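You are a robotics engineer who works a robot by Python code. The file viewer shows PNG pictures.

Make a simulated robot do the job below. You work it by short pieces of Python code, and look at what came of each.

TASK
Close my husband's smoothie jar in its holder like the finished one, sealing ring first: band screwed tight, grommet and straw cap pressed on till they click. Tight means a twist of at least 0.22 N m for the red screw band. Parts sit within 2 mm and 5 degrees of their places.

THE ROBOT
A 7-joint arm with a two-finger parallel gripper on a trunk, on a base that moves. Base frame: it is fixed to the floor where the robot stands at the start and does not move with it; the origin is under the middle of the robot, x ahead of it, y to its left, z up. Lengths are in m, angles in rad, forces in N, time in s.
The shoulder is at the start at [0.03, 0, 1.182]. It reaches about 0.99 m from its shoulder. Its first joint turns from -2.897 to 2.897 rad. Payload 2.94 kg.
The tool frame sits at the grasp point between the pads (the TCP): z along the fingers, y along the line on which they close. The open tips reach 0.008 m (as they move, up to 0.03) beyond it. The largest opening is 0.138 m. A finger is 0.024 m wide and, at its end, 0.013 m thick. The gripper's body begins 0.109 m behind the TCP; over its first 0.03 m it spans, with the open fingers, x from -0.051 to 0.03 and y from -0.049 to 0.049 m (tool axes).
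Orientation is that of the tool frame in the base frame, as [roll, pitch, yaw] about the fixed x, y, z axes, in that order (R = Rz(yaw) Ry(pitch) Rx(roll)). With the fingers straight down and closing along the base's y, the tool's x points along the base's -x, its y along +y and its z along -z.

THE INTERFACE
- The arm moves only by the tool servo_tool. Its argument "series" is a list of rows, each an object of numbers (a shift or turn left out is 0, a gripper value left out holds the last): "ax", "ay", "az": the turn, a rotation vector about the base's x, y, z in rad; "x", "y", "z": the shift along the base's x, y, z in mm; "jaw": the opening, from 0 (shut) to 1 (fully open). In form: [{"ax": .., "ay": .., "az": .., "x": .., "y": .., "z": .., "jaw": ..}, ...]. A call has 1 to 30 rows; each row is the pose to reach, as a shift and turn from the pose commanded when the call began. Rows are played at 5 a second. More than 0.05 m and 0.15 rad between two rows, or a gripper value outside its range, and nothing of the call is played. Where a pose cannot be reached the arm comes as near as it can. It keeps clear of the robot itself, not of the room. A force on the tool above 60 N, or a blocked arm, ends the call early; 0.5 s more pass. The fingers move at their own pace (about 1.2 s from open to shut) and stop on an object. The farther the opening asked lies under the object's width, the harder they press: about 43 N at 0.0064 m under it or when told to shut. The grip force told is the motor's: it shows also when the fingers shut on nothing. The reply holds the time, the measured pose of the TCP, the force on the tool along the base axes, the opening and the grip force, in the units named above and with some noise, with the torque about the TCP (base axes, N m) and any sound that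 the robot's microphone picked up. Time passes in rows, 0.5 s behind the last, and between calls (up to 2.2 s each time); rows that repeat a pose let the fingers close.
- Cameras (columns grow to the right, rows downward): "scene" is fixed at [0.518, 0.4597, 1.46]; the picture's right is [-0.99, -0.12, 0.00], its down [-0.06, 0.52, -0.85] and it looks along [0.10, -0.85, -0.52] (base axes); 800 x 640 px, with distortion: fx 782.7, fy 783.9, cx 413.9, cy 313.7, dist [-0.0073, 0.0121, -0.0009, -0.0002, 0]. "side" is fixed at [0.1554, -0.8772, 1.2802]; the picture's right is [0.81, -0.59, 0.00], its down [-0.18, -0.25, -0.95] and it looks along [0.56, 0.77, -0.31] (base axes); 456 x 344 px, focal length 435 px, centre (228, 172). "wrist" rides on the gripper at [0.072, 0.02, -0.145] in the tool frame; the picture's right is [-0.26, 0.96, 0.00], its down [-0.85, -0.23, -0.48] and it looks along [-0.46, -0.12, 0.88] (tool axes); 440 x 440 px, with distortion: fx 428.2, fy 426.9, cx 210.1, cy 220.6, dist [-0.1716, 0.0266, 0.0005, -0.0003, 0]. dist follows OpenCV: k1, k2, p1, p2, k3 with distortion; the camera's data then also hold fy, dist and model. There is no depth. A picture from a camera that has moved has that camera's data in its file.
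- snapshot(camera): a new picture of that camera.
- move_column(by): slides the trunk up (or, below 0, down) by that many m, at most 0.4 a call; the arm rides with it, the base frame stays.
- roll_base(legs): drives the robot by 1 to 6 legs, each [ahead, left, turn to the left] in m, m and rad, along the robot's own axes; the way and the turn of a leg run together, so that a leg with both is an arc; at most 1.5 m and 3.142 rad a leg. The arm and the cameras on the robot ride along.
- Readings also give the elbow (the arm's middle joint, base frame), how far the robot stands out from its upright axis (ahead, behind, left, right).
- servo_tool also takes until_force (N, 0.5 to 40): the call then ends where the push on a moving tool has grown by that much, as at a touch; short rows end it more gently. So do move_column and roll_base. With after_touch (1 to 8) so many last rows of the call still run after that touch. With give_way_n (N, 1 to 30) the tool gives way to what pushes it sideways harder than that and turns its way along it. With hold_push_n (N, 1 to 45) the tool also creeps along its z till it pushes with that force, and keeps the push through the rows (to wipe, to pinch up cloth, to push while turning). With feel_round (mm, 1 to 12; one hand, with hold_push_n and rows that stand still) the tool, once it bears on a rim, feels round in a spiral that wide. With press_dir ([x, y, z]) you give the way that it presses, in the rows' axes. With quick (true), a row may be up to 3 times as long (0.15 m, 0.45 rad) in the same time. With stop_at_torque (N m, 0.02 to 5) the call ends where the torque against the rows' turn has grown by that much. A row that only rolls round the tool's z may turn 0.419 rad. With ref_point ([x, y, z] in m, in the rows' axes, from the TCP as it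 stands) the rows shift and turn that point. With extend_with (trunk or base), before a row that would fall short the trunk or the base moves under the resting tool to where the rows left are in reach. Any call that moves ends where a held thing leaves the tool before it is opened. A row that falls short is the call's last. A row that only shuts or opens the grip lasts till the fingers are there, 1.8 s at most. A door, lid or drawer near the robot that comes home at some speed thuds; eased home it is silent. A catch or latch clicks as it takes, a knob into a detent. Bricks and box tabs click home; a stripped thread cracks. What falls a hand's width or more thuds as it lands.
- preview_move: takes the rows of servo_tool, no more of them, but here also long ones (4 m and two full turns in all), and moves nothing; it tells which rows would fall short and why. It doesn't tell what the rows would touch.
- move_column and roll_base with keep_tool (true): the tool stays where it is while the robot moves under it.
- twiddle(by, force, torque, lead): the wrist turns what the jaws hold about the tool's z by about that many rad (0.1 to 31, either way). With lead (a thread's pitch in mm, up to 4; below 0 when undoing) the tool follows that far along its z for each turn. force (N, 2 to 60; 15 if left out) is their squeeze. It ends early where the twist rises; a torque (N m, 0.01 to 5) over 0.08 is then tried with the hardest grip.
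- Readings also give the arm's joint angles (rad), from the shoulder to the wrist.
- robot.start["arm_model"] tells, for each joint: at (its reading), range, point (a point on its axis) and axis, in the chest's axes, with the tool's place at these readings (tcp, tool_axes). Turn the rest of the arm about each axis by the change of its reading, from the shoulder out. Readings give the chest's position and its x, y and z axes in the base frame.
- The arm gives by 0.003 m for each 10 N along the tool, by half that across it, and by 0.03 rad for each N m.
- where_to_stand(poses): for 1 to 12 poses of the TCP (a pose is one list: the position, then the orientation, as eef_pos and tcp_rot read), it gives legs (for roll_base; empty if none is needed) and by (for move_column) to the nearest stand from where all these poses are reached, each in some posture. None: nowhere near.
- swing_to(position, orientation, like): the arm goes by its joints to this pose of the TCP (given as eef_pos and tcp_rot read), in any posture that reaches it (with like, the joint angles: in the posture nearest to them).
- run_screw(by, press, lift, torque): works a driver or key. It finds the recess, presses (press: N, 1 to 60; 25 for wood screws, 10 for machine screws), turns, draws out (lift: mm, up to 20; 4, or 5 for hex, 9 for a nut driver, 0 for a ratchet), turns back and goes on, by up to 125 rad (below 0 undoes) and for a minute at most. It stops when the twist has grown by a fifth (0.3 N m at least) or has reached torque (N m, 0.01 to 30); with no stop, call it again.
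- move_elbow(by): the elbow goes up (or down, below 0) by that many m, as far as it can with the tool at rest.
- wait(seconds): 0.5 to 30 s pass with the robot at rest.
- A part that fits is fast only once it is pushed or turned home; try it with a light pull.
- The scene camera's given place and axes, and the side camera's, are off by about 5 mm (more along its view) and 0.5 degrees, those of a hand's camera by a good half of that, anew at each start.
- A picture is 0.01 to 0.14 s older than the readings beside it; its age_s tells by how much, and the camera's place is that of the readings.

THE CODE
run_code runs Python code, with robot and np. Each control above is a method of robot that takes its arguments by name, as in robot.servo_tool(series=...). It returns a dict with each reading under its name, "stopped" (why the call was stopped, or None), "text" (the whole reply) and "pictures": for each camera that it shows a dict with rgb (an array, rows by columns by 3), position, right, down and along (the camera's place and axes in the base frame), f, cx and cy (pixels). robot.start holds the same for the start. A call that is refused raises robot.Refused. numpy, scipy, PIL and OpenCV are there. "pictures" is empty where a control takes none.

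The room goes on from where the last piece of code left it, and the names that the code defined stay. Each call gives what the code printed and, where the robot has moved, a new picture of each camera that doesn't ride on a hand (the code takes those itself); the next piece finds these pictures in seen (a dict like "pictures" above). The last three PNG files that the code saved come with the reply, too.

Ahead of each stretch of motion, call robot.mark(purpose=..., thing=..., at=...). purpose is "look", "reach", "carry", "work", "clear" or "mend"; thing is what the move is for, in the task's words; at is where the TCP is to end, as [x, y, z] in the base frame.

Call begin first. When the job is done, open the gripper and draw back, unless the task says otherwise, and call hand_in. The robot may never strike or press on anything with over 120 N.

Request:
begin()

```text
The code runs in /workdir/runs/start0.
time: 0.0
eef_pos: [0.2872, -0.2832, 1.1366]
tcp_rot: [-3.141, 0.0, -3.14]
force: [-0.5, -0.1, -0.2]
moment: [0.0, 0.02, -0.04]
width: 0.138
grasp_force: 0.1
joint angles: [-1.025, -0.466, -1.559, 1.986, -0.501, 1.208, -0.34]
elbow: [-0.0281, -0.1567, 1.5045]
trunk travel left (down, up): [-0.403, 0.051]
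robot x, y, heading: [0.0003, 0.0001, -0.001]
stands out: [0.339, 0.283, 0.283, 0.377]
chest position: [-0.0, -0.0005, 1.1823]
chest axes: [[1.0, 0.0, 0.0], [0.0, 1.0, 0.0], [0.0, 0.0, 1.0]]
at 0 s; pictures: scene, side
```

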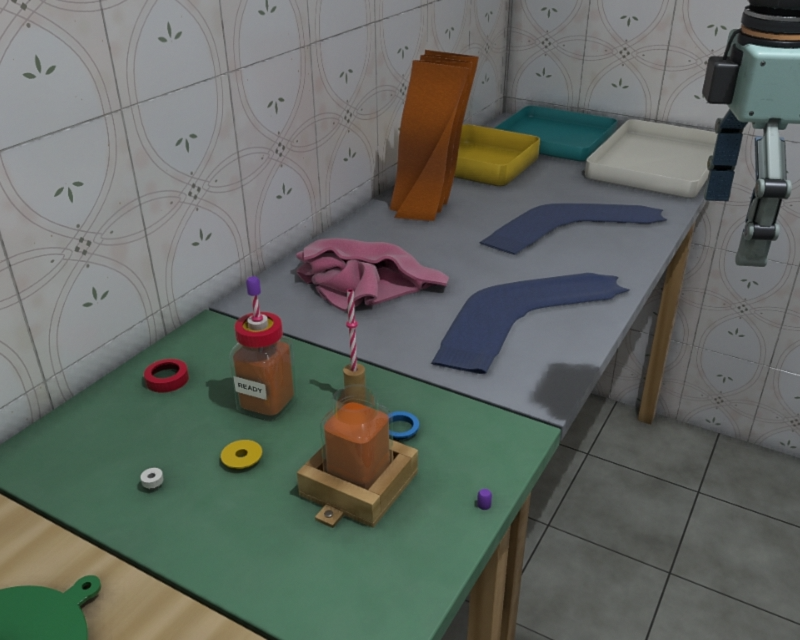

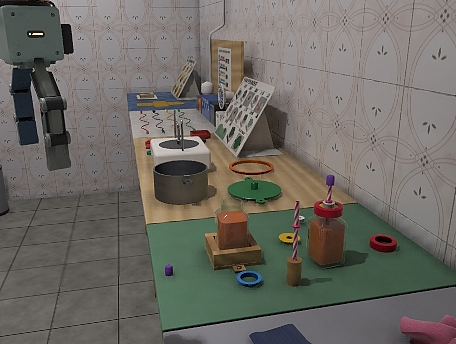

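```python
from PIL import Image
import cv2
print(robot.start.keys())
for k,v in robot.start.items():
    if k not in('pictures','text'): print(k,v)
P=robot.start['pictures']
for c in P: print(c,{k:v for k,v in P[c].items() if k!='rgb'})
def crop(img,box,s,name):
    im=Image.fromarray(img).crop(box); im=im.resize((im.width*s,im.height*s),Image.BICUBIC); im.save(name)
crop(P['scene']['rgb'],(120,260,320,510),5,'a.png')
crop(P['scene']['rgb'],(280,270,520,540),5,'b.png')
crop(P['side']['rgb'],(150,160,410,300),5,'c.png')
```

```text
dict_keys(['stopped', 'text', 'time', 'eef_pos', 'tcp_rot', 'force', 'moment', 'width', 'grasp_force', 'joint angles', 'elbow', 'trunk travel left (down, up)', 'robot x, y, heading', 'stands out', 'chest position', 'chest axes', 'pictures', 'arm_model'])
stopped None
time 0.0
eef_pos [0.2872, -0.2832, 1.1366]
tcp_rot [-3.141, 0.0, -3.14]
force [-0.5, -0.1, -0.2]
moment [0.0, 0.02, -0.04]
width 0.138
grasp_force 0.1
joint angles [-1.025, -0.466, -1.559, 1.986, -0.501, 1.208, -0.34]
elbow [-0.0281, -0.1567, 1.5045]
trunk travel left (down, up) [-0.403, 0.051]
robot x, y, heading [0.0003, 0.0001, -0.001]
stands out [0.339, 0.283, 0.283, 0.377]
chest position [-0.0, -0.0005, 1.1823]
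chest axes [[1.0, 0.0, 0.0], [0.0, 1.0, 0.0], [0.0, 0.0, 1.0]]
arm_model {'at': [-1.02381, -0.46618, -1.55858, 1.98549, -0.50161, 1.20777, -0.34086], 'range': [[-2.86234, 2.86234], [-1.46608, 2.05949], [-2.56563, 2.56563], [0.03491, 2.56563], [-2.86234, 2.86234], [-2.00713, 2.00713], [-3.00197, 3.00197]], 'point': [[0.03, 0.0, -0.14], [0.03, 0.0, 0.0], [0.0048, -0.0415, 0.0965], [-0.0247, -0.1557, 0.3218], [0.0785, -0.2097, 0.3101], [0.2882, -0.2842, 0.2256], [0.2882, -0.2842, 0.1556]], 'axis': [[0.0, 0.0, -1.0], [-0.8541, 0.5201, 0.0], [-0.2337, -0.3839, 0.8933], [0.4541, 0.7693, 0.4494], [0.881, -0.3128, -0.3549], [0.3345, 0.9424, -0.0002], [0.0001, -0.0002, -1.0]], 'slides': [False, False, False, False, False, False, False], 'tcp': [0.2882, -0.2843, -0.0464], 'tool_axes': [[-1.0, 0.0003, -0.0001], [0.0003, 1.0, -0.0002], [0.0001, -0.0002, -1.0]]}
scene {'position': array([0.518 , 0.4597, 1.46  ]), 'right': array([-0.9932, -0.1162,  0.    ]), 'down': array([-0.0607,  0.5188, -0.8528]), 'along': array([ 0.0991, -0.847 , -0.5223]), 'f': 782.7, 'cx': 413.9, 'cy': 313.7, 'fy': 783.9, 'dist': array([-0.0073,  0.0121, -0.0009, -0.0002,  0.    ]), 'model': 'radial', 'age_s': 0.091}
wrist {'position': array([ 0.2144, -0.2638,  1.2811]), 'right': array([ 2.634e-01,  9.647e-01, -9.000e-04]), 'down': array([ 0.8484, -0.2312,  0.4762]), 'along': array([ 0.4592, -0.1261, -0.8793]), 'f': 428.2, 'cx': 210.1, 'cy': 220.6, 'fy': 426.9, 'dist': array([-0.1716,  0.0266,  0.0005, -0.0003,  0.    ]), 'model': 'radial', 'age_s': 0.035}
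side {'position': array([ 0.1554, -0.8772,  1.2802]), 'right': array([ 0.808 , -0.5892,  0.    ]), 'down': array([-0.1816, -0.2491, -0.9513]), 'along': array([ 0.5605,  0.7687, -0.3082]), 'f': 435.1, 'cx': 228.0, 'cy': 172.0, 'age_s': 0.092}
at 0 s; pictures: a.png, b.png, c.png
```

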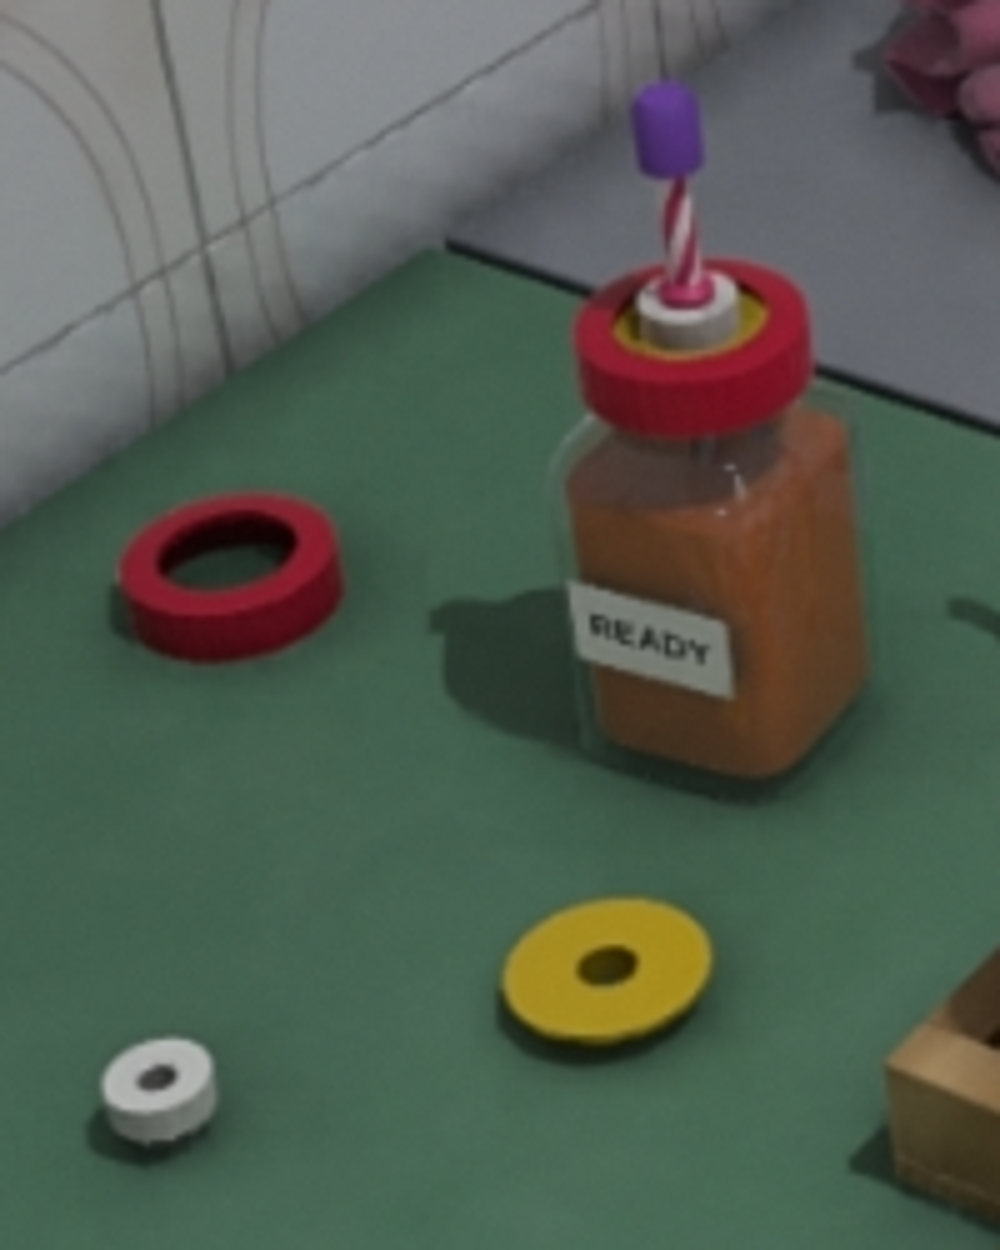

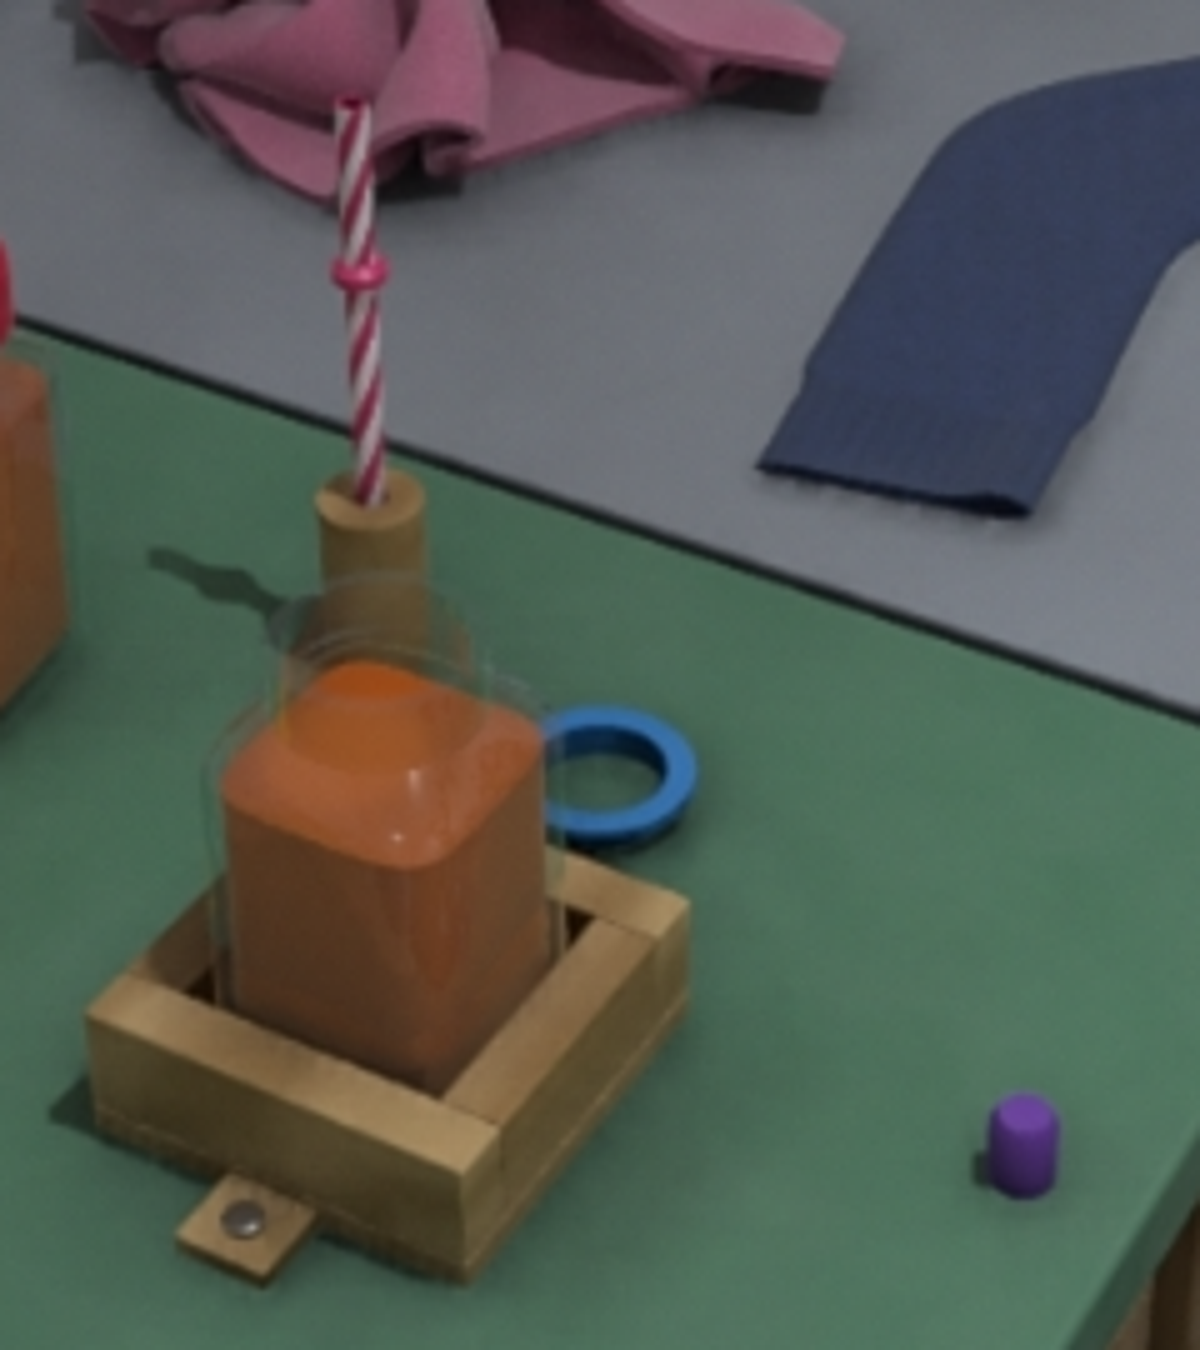

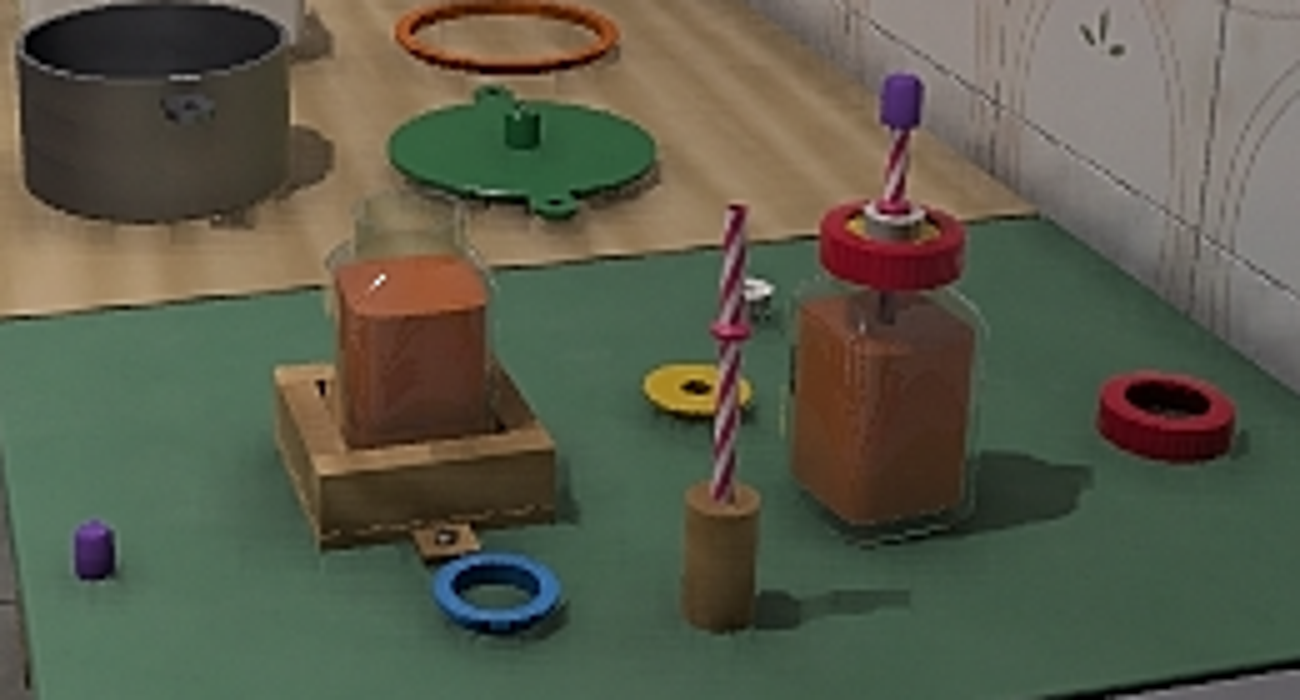

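```python
from scipy.spatial.transform import Rotation as Rot
from scipy.optimize import least_squares
def snap(c,n=1):
    ims=[];
    for i in range(n):
        r=robot.snapshot(camera=c); p=r['pictures'][c]; ims.append(p['rgb'].astype(float))
    p=dict(p); p['rgb']=np.clip(np.mean(ims,0)+.5,0,255).astype(np.uint8); p['f32']=np.mean(ims,0); p['r']={k:v for k,v in r.items() if k!='pictures'}
    return p
def KD(c):
    K=np.array([[c['f'],0,c['cx']],[0,c.get('fy',c['f']),c['cy']],[0,0,1.]]); D=np.array(c.get('dist',np.zeros(5)),float); return K,D
def RC(c):
    R=np.array([c['right'],c['down'],c['along']],float); u,s,vt=np.linalg.svd(R); return u@vt
def proj(c,X):
    X=np.atleast_2d(np.array(X,float)); K,D=KD(c); Y=(X-c['position'])@RC(c).T
    return cv2.projectPoints(Y,np.zeros(3),np.zeros(3),K,D)[0].reshape(-1,2)
def ray(c,uv):
    K,D=KD(c); p=cv2.undistortPointsIter(np.array(uv,float).reshape(-1,1,2),K,D,None,None,(3,50,1e-10)).reshape(-1,2)
    d=np.c_[p,np.ones(len(p))]@RC(c); d/=np.linalg.norm(d,axis=1)[:,None]; return d if len(d)>1 else d[0]
def onz(c,uv,z):
    d=np.atleast_2d(ray(c,uv)); t=(z-c['position'][2])/d[:,2]; X=c['position']+d*t[:,None]; return X if len(X)>1 else X[0]
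def tri(obs):
    A=np.zeros((3,3));b=np.zeros(3)
    for c,uv in obs:
        d=ray(c,uv);M=np.eye(3)-np.outer(d,d);A+=M;b+=M@c['position']
    X=np.linalg.solve(A,b); return X,[ (proj(c,X)[0]-uv).round(1) for c,uv in obs]
np.set_printoptions(precision=4,suppress=True,linewidth=160)
S0=snap('scene',8); D0=snap('side',8); W0=snap('wrist',4)
print(S0['r'])
a=lambda x,y:(120+x/5-.5,260+y/5-.5); b=lambda x,y:(280+x/5-.5,270+y/5-.5); c=lambda x,y:(150+x/5-.5,160+y/5-.5)
for n,u,v in [('band',a(229,551),c(1166,397)),('disc',a(607,966),c(697,386)),('grom',a(157,1077),c(752,289)),('ring',b(605,768),c(497,585)),('cap',b(1025,1112),c(93,528)),('strawtop',b(352,100),c(737,206)),('bead',b(360,272),c(731,331)),('stand',b(371,497),c(722,497)),('fcap',a(665,98),c(902,79)),('fband',a(692,320),c(892,225)),('mouth',b(375,635),c(410,210)),('holdc',b(690,903),c(318,473))]:
    print(n,*tri([(S0,u),(D0,v)]))
crop(W0['rgb'],(0,0,440,440),2,'a.png')
crop(S0['rgb'],(310,360,430,480),9,'b.png')
crop(D0['rgb'],(200,190,280,300),10,'c.png')
```

```text
{'stopped': None, 'text': 'taken', 'taken': ''}
band [ 0.9573 -0.3677  0.8356] [array([-0., -0.]), array([-0.,  0.])]
disc [ 0.8065 -0.224   0.8279] [array([0.3, 0.3]), array([ 0.2, -0.1])]
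grom [ 0.8956 -0.1695  0.8336] [array([-0., -0.]), array([-0.,  0.])]
ring [ 0.6243 -0.3027  0.8271] [array([-0.1, -0.1]), array([-0.1,  0. ])]
cap [ 0.5133 -0.1846  0.8353] [array([0.8, 0.4]), array([ 0.4, -0.2])]
strawtop [ 0.6917 -0.355   0.9863] [array([0.1, 0.2]), array([ 0.1, -0.1])]
bead [ 0.6919 -0.3553  0.9366] [array([0.2, 0.2]), array([ 0.1, -0.1])]
stand [ 0.6918 -0.3553  0.8674] [array([0.3, 0.3]), array([ 0.2, -0.2])]
fcap [ 0.8048 -0.3316  1.0065] [array([0., 0.]), array([ 0., -0.])]
fband [ 0.805  -0.3319  0.9438] [array([-0., -0.]), array([-0.,  0.])]
mouth [ 0.6589 -0.2005  0.943 ] [array([0.7, 0.7]), array([ 0.4, -0.3])]
holdc [ 0.5936 -0.226   0.8522] [array([0.4, 0.3]), array([ 0.2, -0.1])]
at 0 s; pictures: a.png, b.png, c.png
```

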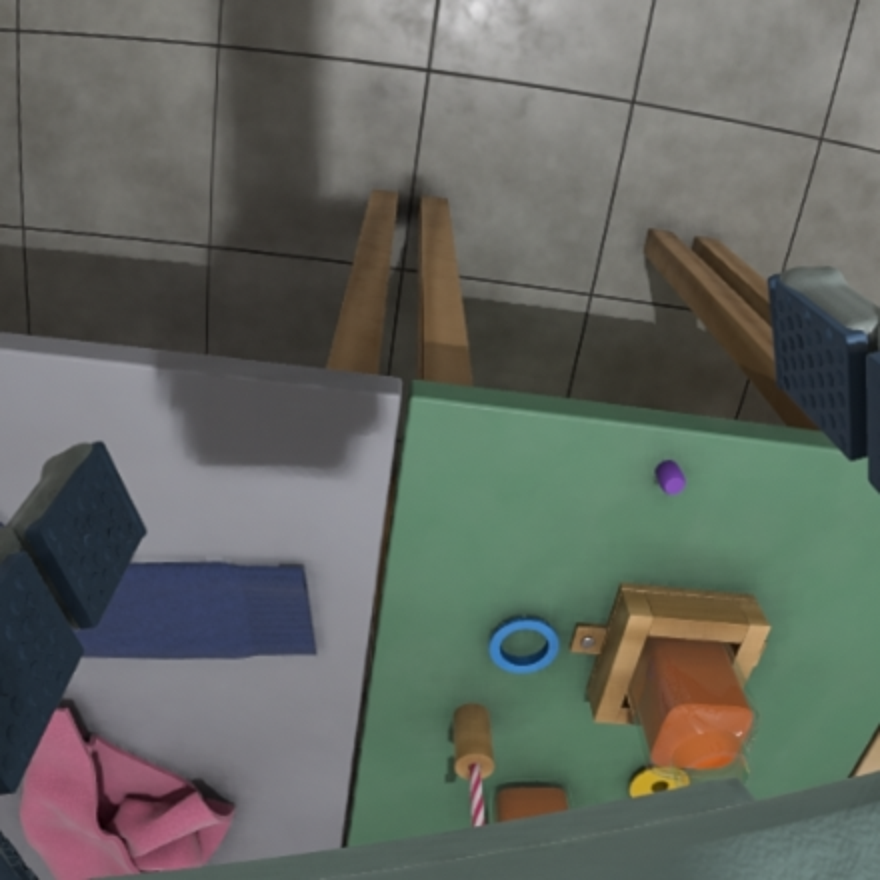

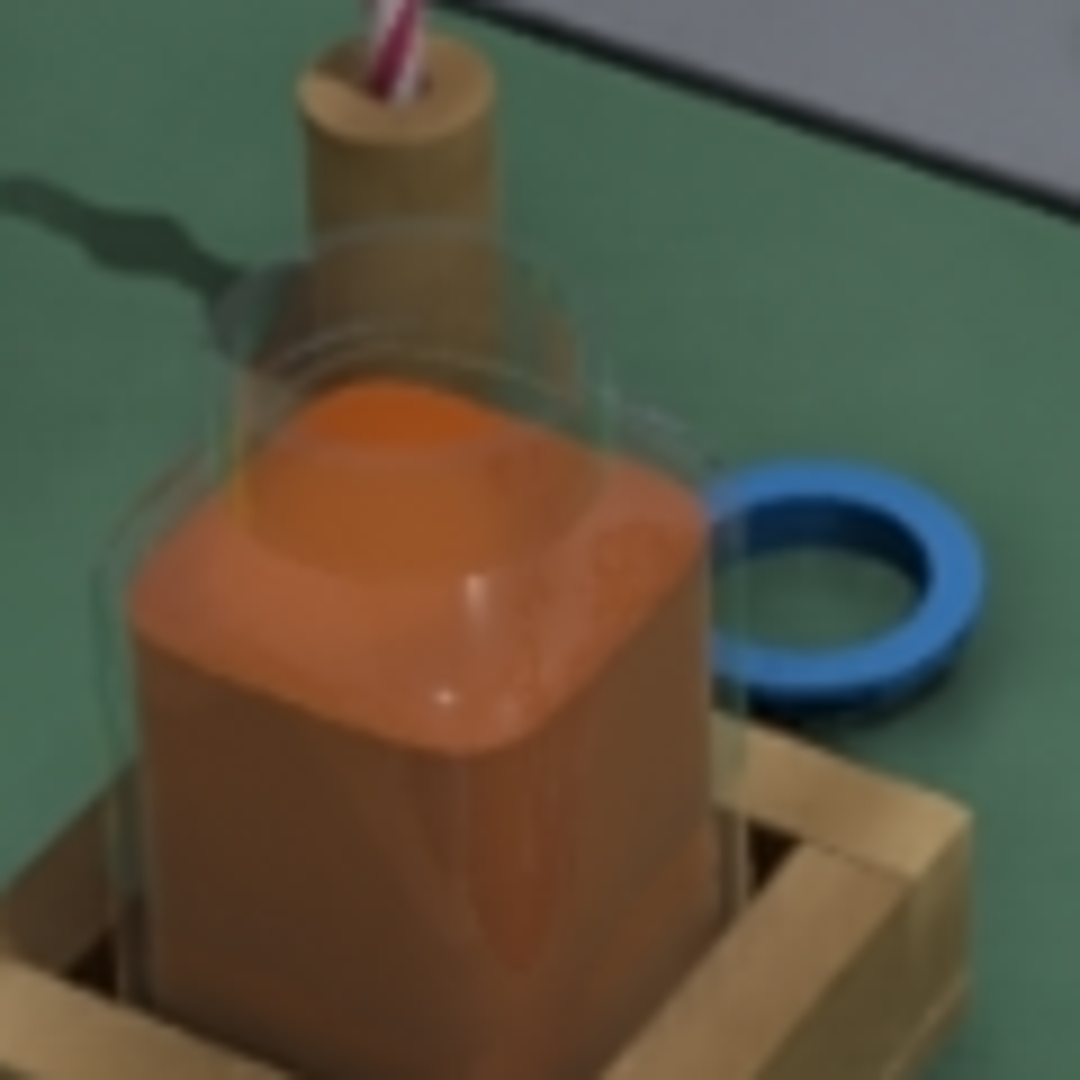

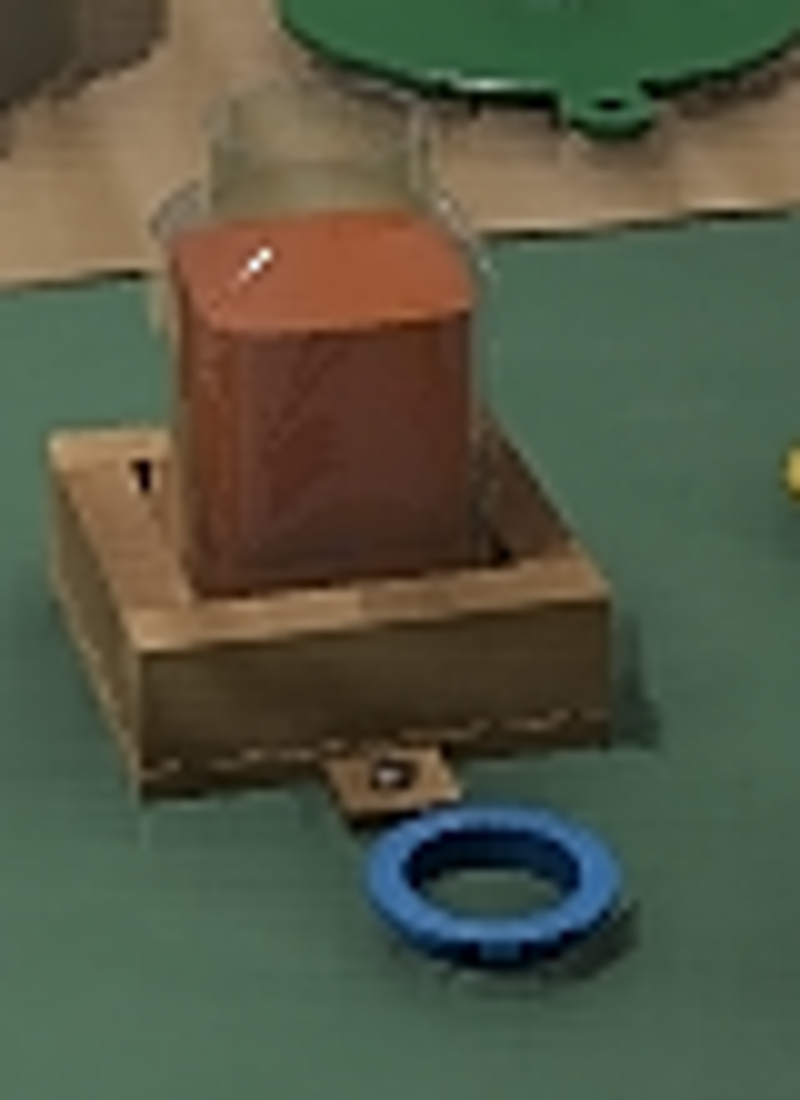

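```python
zt=0.817
for uv in [(561,429),(440,636),(210,310),(0,447),(0,490),(270,637)]:
    print(uv,onz(S0,uv,zt))
print(tri([(S0,(561,429)),(D0,(163,331)),(W0,(206,198))]))
for uv in [(191,96),(217,100),(330,116),(352,120)]: print('leg',onz(W0,uv,0))
def Rdown(yaw): # yaw=0: tool x along -x
    return Rot.from_euler('z',yaw).as_matrix()@np.diag([-1.,1,-1])
def eul(R): return Rot.from_matrix(R).as_euler('xyz')
pts=dict(ring=[.6243,-.3027,.83],disc=[.8065,-.224,.83],band=[.9573,-.3677,.83],grom=[.8956,-.1695,.83],straw=[.6917,-.355,.96],strawup=[.6917,-.355,1.12],cap=[.5133,-.1846,.83],jar=[.659,-.2,.95],jarup=[.659,-.2,1.12])
for yaw in (0,):
    print(yaw,robot.where_to_stand(poses=[list(p)+list(eul(Rdown(yaw))) for p in pts.values()]))
for k,p in pts.items(): print(k,robot.where_to_stand(poses=[list(p)+list(eul(Rdown(0)))])['text'])
```

```text
(561, 429) [ 0.4221 -0.3268  0.817 ]
(440, 636) [ 0.5481 -0.0092  0.817 ]
(210, 310) [ 0.9623 -0.5564  0.817 ]
(0, 447) [ 1.1098 -0.2115  0.817 ]
(0, 490) [ 1.068  -0.1418  0.817 ]
(270, 637) [0.7068 0.0104 0.817 ]
(array([ 0.4235, -0.329 ,  0.8138]), [array([-1.5,  0.8]), array([ 0.3, -1.8]), array([-2.1, -2.3])])
leg [ 0.4601 -0.3909  0.    ]
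leg [ 0.4923 -0.3194  0.    ]
leg [0.6267 0.0042 0.    ]
leg [0.6559 0.0703 0.    ]
0 {'stopped': None, 'text': 'legs: None\nby: None', 'legs': None, 'by': None, 'pictures': {}}
ring legs: [[0.075, -0.075, 0.0]]
by: 0.0
disc legs: [[0.225, -0.15, 0.0]]
by: 0.0
band legs: None
by: None
grom legs: [[0.3, 0.0, 0.0]]
by: 0.0
straw legs: [[0.15, -0.15, 0.0]]
by: 0.0
strawup legs: [[0.225, -0.075, 0.0]]
by: 0.0
cap legs: []
by: 0.0
jar legs: [[0.075, -0.075, 0.0]]
by: 0.0
jarup legs: [[0.15, 0.0, 0.0]]
by: 0.0
at 0 s; pictures: scene, side
```

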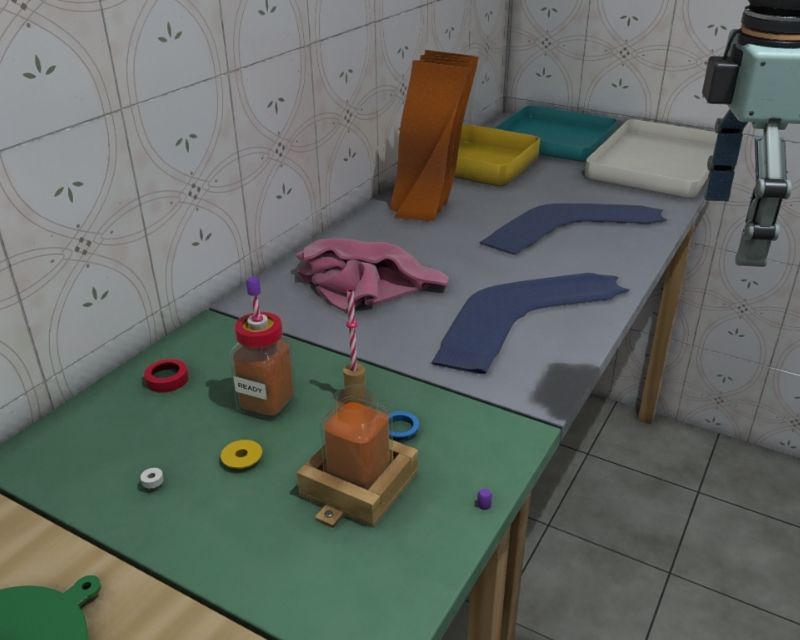

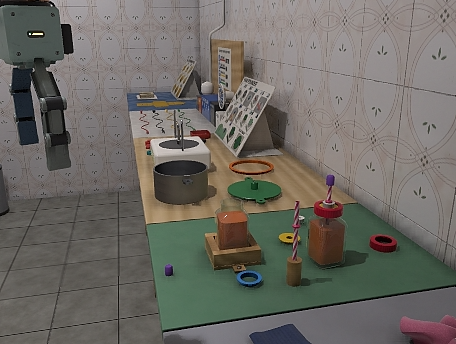

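```python
crop(W0['rgb'],(150,80,420,230),5,'a.png')
crop(S0['rgb'],(420,400,600,640),4,'b.png')
e=onz(S0,(440,636),zt)-onz(S0,(561,429),zt); th=np.arctan2(e[1],e[0])-np.pi/2; print(np.degrees(th))
e=onz(S0,(210,310),zt)-onz(S0,(561,429),zt); print(np.degrees(np.arctan2(e[1],e[0])))
th=np.radians(-22.5); nv=np.array([np.cos(th),np.sin(th),0]); tv=np.array([-np.sin(th),np.cos(th),0])
for k,p in pts.items(): print(k,round(nv@p,3),round(tv@p,3))
print(robot.where_to_stand(poses=[[-1.3,0,.83]+list(eul(Rdown(0)))])['text'])
for tilt in (0,3,6,10,15,20):
    R=Rot.from_rotvec(-tv*np.radians(tilt)).as_matrix()@Rdown(th)
    p=np.array([.9573,-.3677,.826])-R[:,2]*.02
    print(tilt,R[:,2],robot.where_to_stand(poses=[list(p)+list(eul(R))])['text'])
for n in (.9,.93,.96,.98,1.0,1.02):
    p=nv*n+tv*.05+[0,0,.85]
    print(n,robot.where_to_stand(poses=[list(p)+list(eul(Rdown(th)))])['text'])
```

```text
-21.644692883127718
-23.02708745204621
ring 0.693 -0.041
disc 0.831 0.102
band 1.025 0.027
grom 0.892 0.186
straw 0.775 -0.063
strawup 0.775 -0.063
cap 0.545 0.026
jar 0.685 0.067
jarup 0.685 0.067
legs: [[-0.75, -0.225, 0.0]]
by: 0.0
0 [ 0.  0. -1.] legs: None
by: None
3 [ 0.0484 -0.02   -0.9986] legs: None
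by: None
6 [ 0.0966 -0.04   -0.9945] legs: None
by: None
10 [ 0.1604 -0.0665 -0.9848] legs: [[0.3, 0.0, 0.0], [0.0, 0.0, -0.262]]
by: 0.0
15 [ 0.2391 -0.099  -0.9659] legs: [[0.3, 0.0, 0.0]]
by: 0.0
20 [ 0.316  -0.1309 -0.9397] legs: [[0.3, 0.0, 0.0]]
by: 0.0
0.9 legs: [[0.3, 0.0, 0.0]]
by: 0.0
0.93 legs: [[0.3, 0.0, 0.0]]
by: 0.0
0.96 legs: [[0.3, 0.0, 0.0]]
by: 0.0
0.98 legs: [[0.3, 0.0, 0.0], [0.0, 0.0, -0.524]]
by: -0.1
1.0 legs: None
by: None
1.02 legs: None
by: None
at 0 s; pictures: scene, side, a.png, b.png
```

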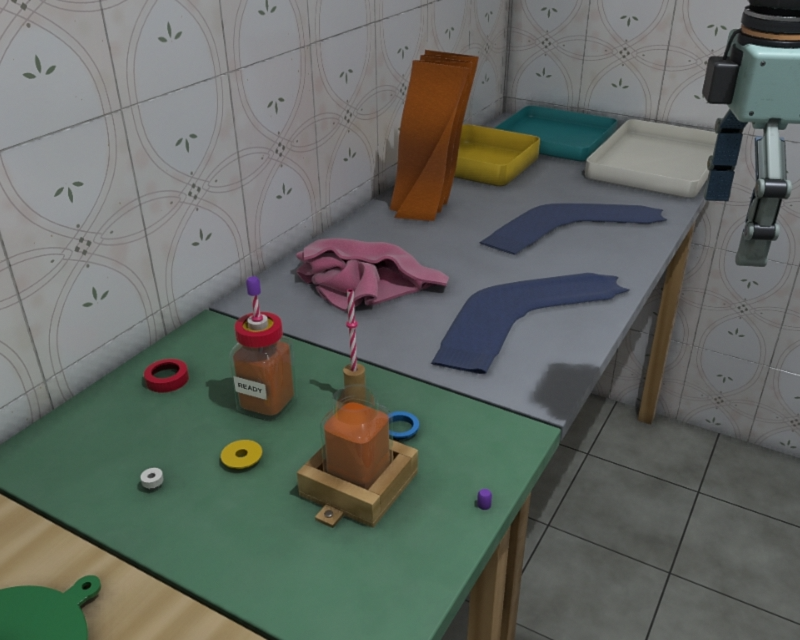

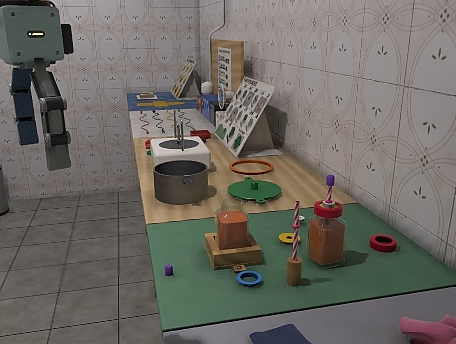

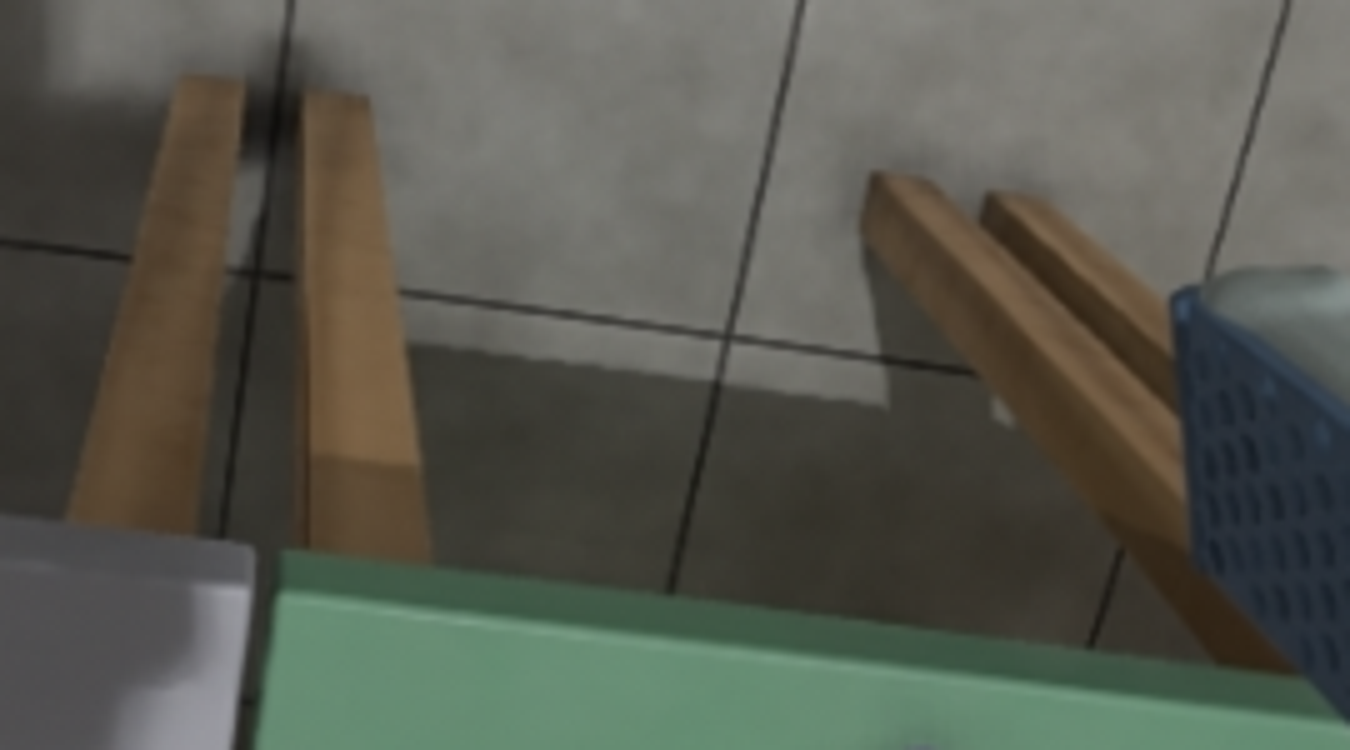

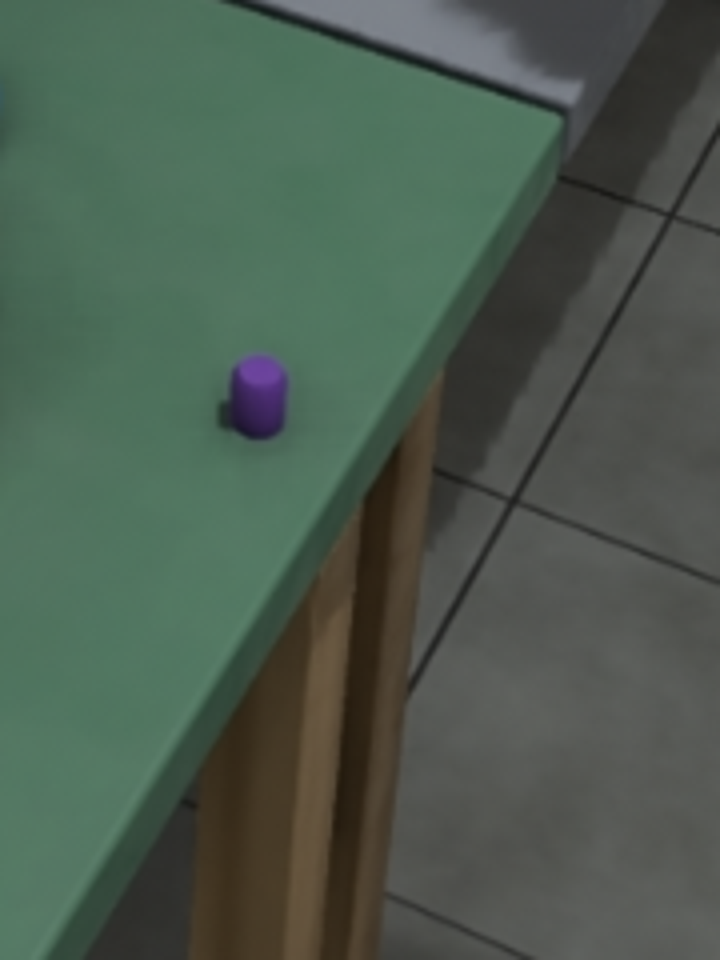

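```python
AM=robot.start['arm_model']; at=np.array(AM['at']); PT=np.array(AM['point']); AX=np.array(AM['axis']); RG=np.array(AM['range'])
def fk(q):
    R=np.eye(3);t=np.zeros(3);js=[]
    for i in range(7):
        js.append(R@PT[i]+t)
        Ri=Rot.from_rotvec(AX[i]/np.linalg.norm(AX[i])*(q[i]-at[i])).as_matrix()
        t=R@(PT[i]-Ri@PT[i])+t;R=R@Ri
    return R@AM['tcp']+t,R@np.array(AM['tool_axes']).T,np.array(js)
for q4 in (0.035,.1,.2,.3,.4,.5,.6,.8,1,2.3,2.565):
    q=at.copy();q[3]=q4;j=fk(q)[2];print(q4,np.linalg.norm(j[5]-j[1]))
for x,y in [(305,92),(369,97),(873,173),(930,179)]:
    X=onz(W0,(150+x/5-.5,80+y/5-.5),0);print('leg',X@nv,X@tv)
for t in (-.5,-.6,.6):
  for n in (.98,1.02,1.05,1.08):
    p=nv*n+tv*t+[0,0,.95]
    r=robot.where_to_stand(poses=[list(p)+list(eul(Rdown(th)))])
    L=r['legs']; print(t,n,L,r['by'],None if not L else (np.array(L[0][:2])@nv[:2],np.array(L[0][:2])@tv[:2]))
```

```text
0.035 0.7111189991120004
0.1 0.7125630677124111
0.2 0.7133151801671965
0.3 0.7122847251678247
0.4 0.7094742798345994
0.5 0.7048908730064464
0.6 0.6985459677899086
0.8 0.6806395043222031
1 0.6559339264329482
2.3 0.3526157835568487
2.565 0.2676518268384836
leg 0.5731737177563441 -0.12676870169467616
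leg 0.5712946237641121 -0.08849033776374071
leg 0.5743468590077129 0.22395392654360405
leg 0.5726082880224125 0.2602964180173484
-0.5 0.98 [[0.15, -0.6, 0.0], [0.0, 0.0, -0.262]] 0.0 (np.float64(0.36819198929574687), np.float64(-0.49692520465200857))
-0.5 1.02 [[0.3, -0.675, 0.0]] -0.3 (np.float64(0.5354751765998217), np.float64(-0.5088136547355917))
-0.5 1.05 [[0.3, -0.75, 0.0]] -0.3 (np.float64(0.5641764340272034), np.float64(-0.5781046196739381))
-0.5 1.08 [[0.3, -0.825, 0.0]] -0.3 (np.float64(0.5928776914545851), np.float64(-0.6473955846122846))
-0.6 0.98 [[0.3, -0.675, 0.0]] -0.3 (np.float64(0.5354751765998217), np.float64(-0.5088136547355917))
-0.6 1.02 [[0.3, -0.675, 0.0]] -0.3 (np.float64(0.5354751765998217), np.float64(-0.5088136547355917))
-0.6 1.05 [[0.3, -0.75, 0.0]] -0.3 (np.float64(0.5641764340272034), np.float64(-0.5781046196739381))
-0.6 1.08 [[0.3, -0.825, 0.0]] -0.3 (np.float64(0.5928776914545851), np.float64(-0.6473955846122846))
0.6 0.98 [[0.6, 0.45, 0.0], [0.0, 0.0, -0.262]] 0.0 (np.float64(0.3821201749424817), np.float64(0.6453558490491329))
0.6 1.02 [[0.6, 0.45, 0.0], [0.0, 0.0, -0.262]] 0.0 (np.float64(0.3821201749424817), np.float64(0.6453558490491329))
0.6 1.05 [[0.75, 0.45, 0.0]] -0.3 (np.float64(0.5207021048191746), np.float64(0.7027583639038963))
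0.6 1.08 [[0.75, 0.45, 0.0]] -0.3 (np.float64(0.5207021048191746), np.float64(0.7027583639038963))
at 0 s; pictures: scene, side
```

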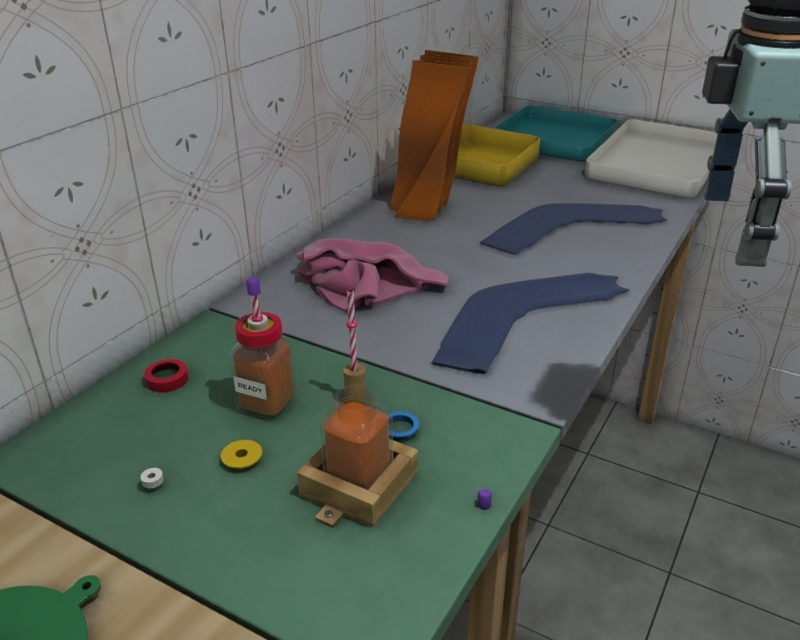

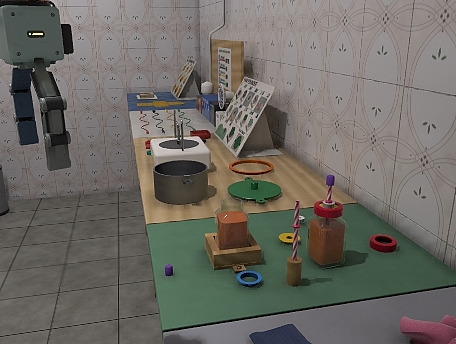

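```python
def show(r):
    print(r['text'])
g=0.303*nv+0.068*tv; turn=-0.40
V=np.array([[np.sin(turn),-(1-np.cos(turn))],[1-np.cos(turn),np.sin(turn)]])/turn
leg=np.linalg.solve(V,g[:2]); print(g,leg)
end=g+Rot.from_euler('z',turn).apply(robot.start['eef_pos'])
robot.mark(purpose='reach',thing='sealing ring',at=[float(v) for v in end])
r=robot.roll_base(legs=[[float(leg[0]),float(leg[1]),turn]]); show(r); last=r
W1=snap('wrist',4); crop(W1['rgb'],(0,0,440,440),2,'a.png')
```

```text
[ 0.306  -0.0531  0.    ] [0.3125 0.0088]
time: 2.3
eef_pos: [0.4697, -0.426, 1.1364]
tcp_rot: [3.141, 0.001, 2.748]
force: [0.8, -1.1, 0.6]
moment: [-0.01, 0.02, 0.04]
width: 0.138
grasp_force: 0.1
joint angles: [-1.025, -0.466, -1.559, 1.986, -0.501, 1.208, -0.34]
elbow: [0.2285, -0.1865, 1.5002]
trunk travel left (down, up): [-0.403, 0.051]
robot x, y, heading: [0.3089, -0.0537, -0.394]
stands out: [0.339, 0.283, 0.283, 0.377]
chest position: [0.3119, -0.0534, 1.182]
chest axes: [[0.9239, -0.3826, -0.0002], [0.3826, 0.9239, 0.0], [0.0002, -0.0001, 1.0]]
at 2 s; pictures: scene, side, a.png
```

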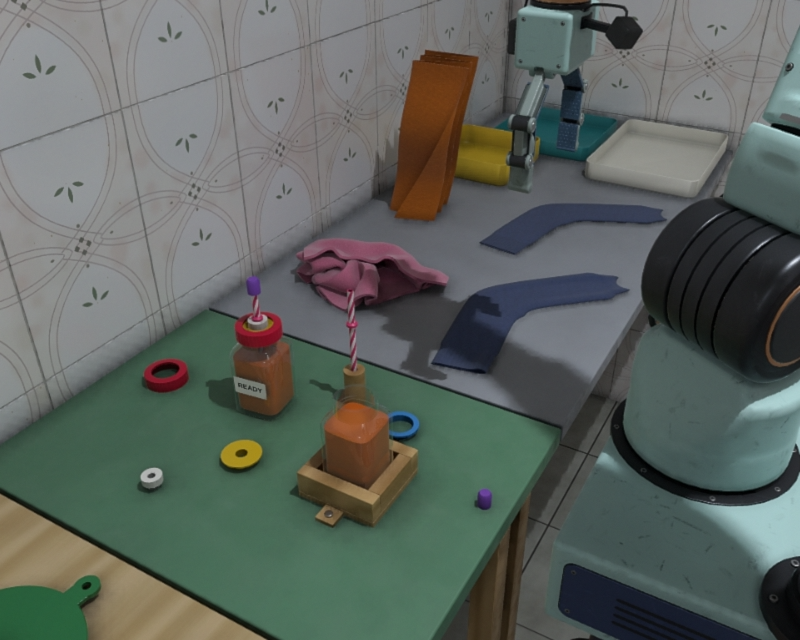

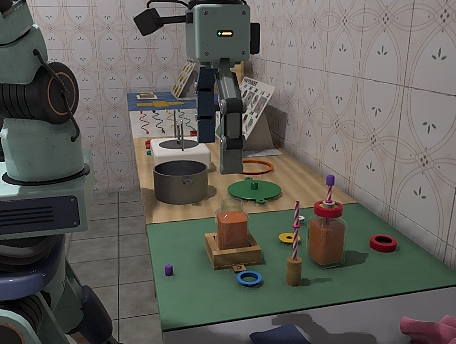

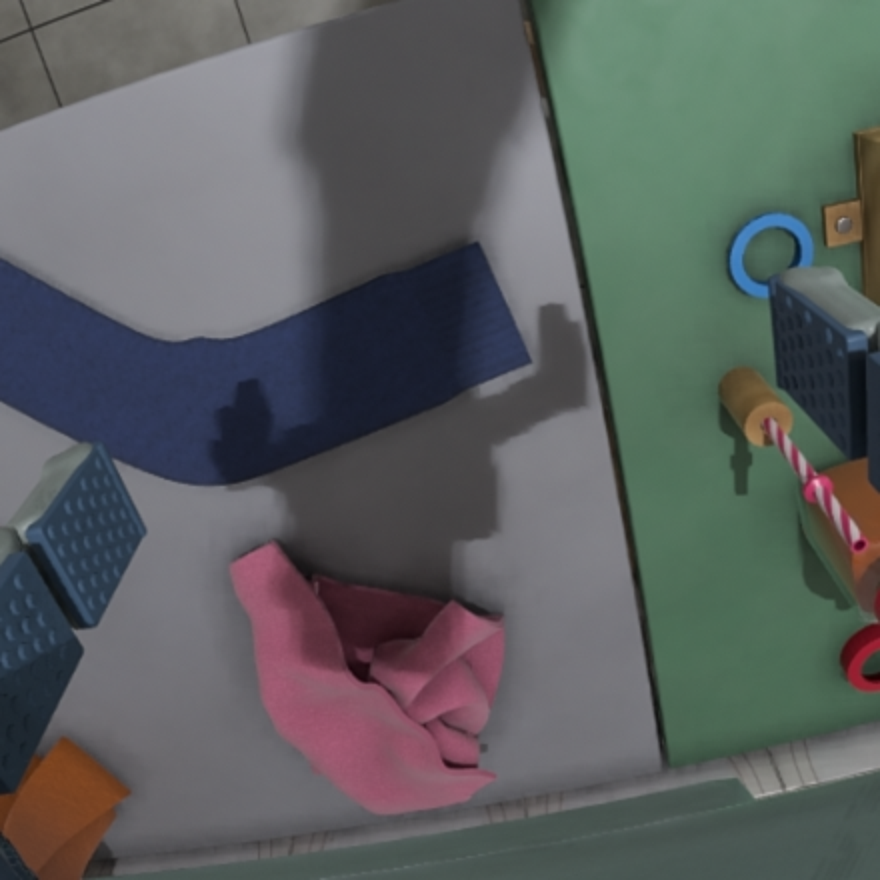

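```python
from scipy.interpolate import PchipInterpolator
def poseof(r): return np.array(r['eef_pos'],float),Rot.from_euler('xyz',r['tcp_rot']).as_matrix()
# given mount of the wrist camera
ms=[]
for r_,w in ((robot.start,W0),(last,W1)):
    p,R=poseof(r_); ms.append((R.T@(w['position']-p),RC(w)@R)); print(ms[-1])
for i in range(3):
    w=robot.snapshot(camera='wrist')['pictures']['wrist']; print(w['position'],w['along'],w['right'])
CMD=[np.array(last['eef_pos']),poseof(last)[1]]; JAW=1.0
def rows_for(ps,Rs,jaws):
    rows=[]
    for p,R,j in zip(ps,Rs,jaws):
        d=(p-CMD[0])*1000; a=Rot.from_matrix(R@CMD[1].T).as_rotvec()
        row=dict(x=float(d[0]),y=float(d[1]),z=float(d[2]),ax=float(a[0]),ay=float(a[1]),az=float(a[2]))
        if j is not None: row['jaw']=float(j)
        rows.append(row)
    return rows
def plan(way,R=None,jaw=None,step=.035,astep=.12,rnd=.04,rspan=(0,1),jspan=(0,1),nmin=2):
    W=[CMD[0]]+[np.array(w,float) for w in way]; R=CMD[1] if R is None else R
    pts_=[W[0]]
    for i in range(1,len(W)-1):
        u=W[i]-W[i-1];v=W[i+1]-W[i];lu=np.linalg.norm(u);lv=np.linalg.norm(v)
        A=W[i]-u/lu*min(rnd,lu/2);B=W[i]+v/lv*min(rnd,lv/2)
        for s in np.linspace(0,1,20): pts_.append((1-s)**2*A+2*s*(1-s)*W[i]+s*s*B)
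    pts_.append(W[-1]);pts_=np.array(pts_);L=np.r_[0,np.cumsum(np.linalg.norm(np.diff(pts_,axis=0),axis=1)+1e-9)]
    rv=Rot.from_matrix(R@CMD[1].T).as_rotvec()
    for n in range(nmin,31):
        t=(np.arange(n)+.5)/n; v=np.minimum(1,np.minimum(t,1-t)/.3); s=np.cumsum(v)/v.sum()
        sr=np.clip((s-rspan[0])/(rspan[1]-rspan[0]),0,1)
        if np.diff(np.r_[0,s]).max()*L[-1]<=step and np.diff(np.r_[0,sr]).max()*np.linalg.norm(rv)<=astep: break
    ps=np.array([np.interp(s*L[-1],L,pts_[:,k]) for k in range(3)]).T
    Rs=[Rot.from_rotvec(rv*x).as_matrix()@CMD[1] for x in sr]
    sj=np.clip((s-jspan[0])/(jspan[1]-jspan[0]),0,1)
    js=[None]*n if jaw is None else [None if x==0 else JAW+(jaw-JAW)*x for x in sj]
    return rows_for(ps,Rs,js),W[-1],R
def go(way,R=None,jaw=None,kw={},quiet=False,**k):
    global last,JAW
    rows,p,R=plan(way,R,jaw,**k)
    last=robot.servo_tool(series=rows,**kw)
    if jaw is not None: JAW=jaw
    if last['stopped']: CMD[0],CMD[1]=poseof(last)
    else: CMD[0],CMD[1]=p,R
    if not quiet: show(last)
    print('rows',len(rows),'stopped',last['stopped'],'err mm',(poseof(last)[0]-p)*1000,'rot',Rot.from_matrix(poseof(last)[1]@R.T).as_rotvec())
    return last
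def mark(pu,th_,p): robot.mark(purpose=pu,thing=th_,at=[float(v) for v in p])
Rr=Rdown(np.radians(-85))
p=[.622,-.305,.93]
print(robot.preview_move(series=plan([[.612,-.31,1.06],p],Rr,.5,rspan=(0,.75))[0])['text'])
```

```text
(array([ 0.0728,  0.0194, -0.1445]), array([[-0.2649,  0.9643,  0.0003],
       [-0.848 , -0.2328, -0.4761],
       [-0.459 , -0.1264,  0.8794]]))
(array([ 0.0722,  0.0183, -0.144 ]), array([[-0.261 ,  0.9653,  0.0008],
       [-0.8503, -0.2295, -0.4737],
       [-0.457 , -0.1243,  0.8807]]))
[ 0.4099 -0.3814  1.2803] [ 0.3754 -0.2899 -0.8803] [0.6113 0.7914 0.    ]
[ 0.4099 -0.3814  1.2803] [ 0.3754 -0.2899 -0.8803] [0.6113 0.7914 0.    ]
[ 0.4099 -0.3814  1.2803] [ 0.3754 -0.2899 -0.8803] [0.6113 0.7914 0.    ]
every row is in reach
at 2 s; pictures: scene, side
```

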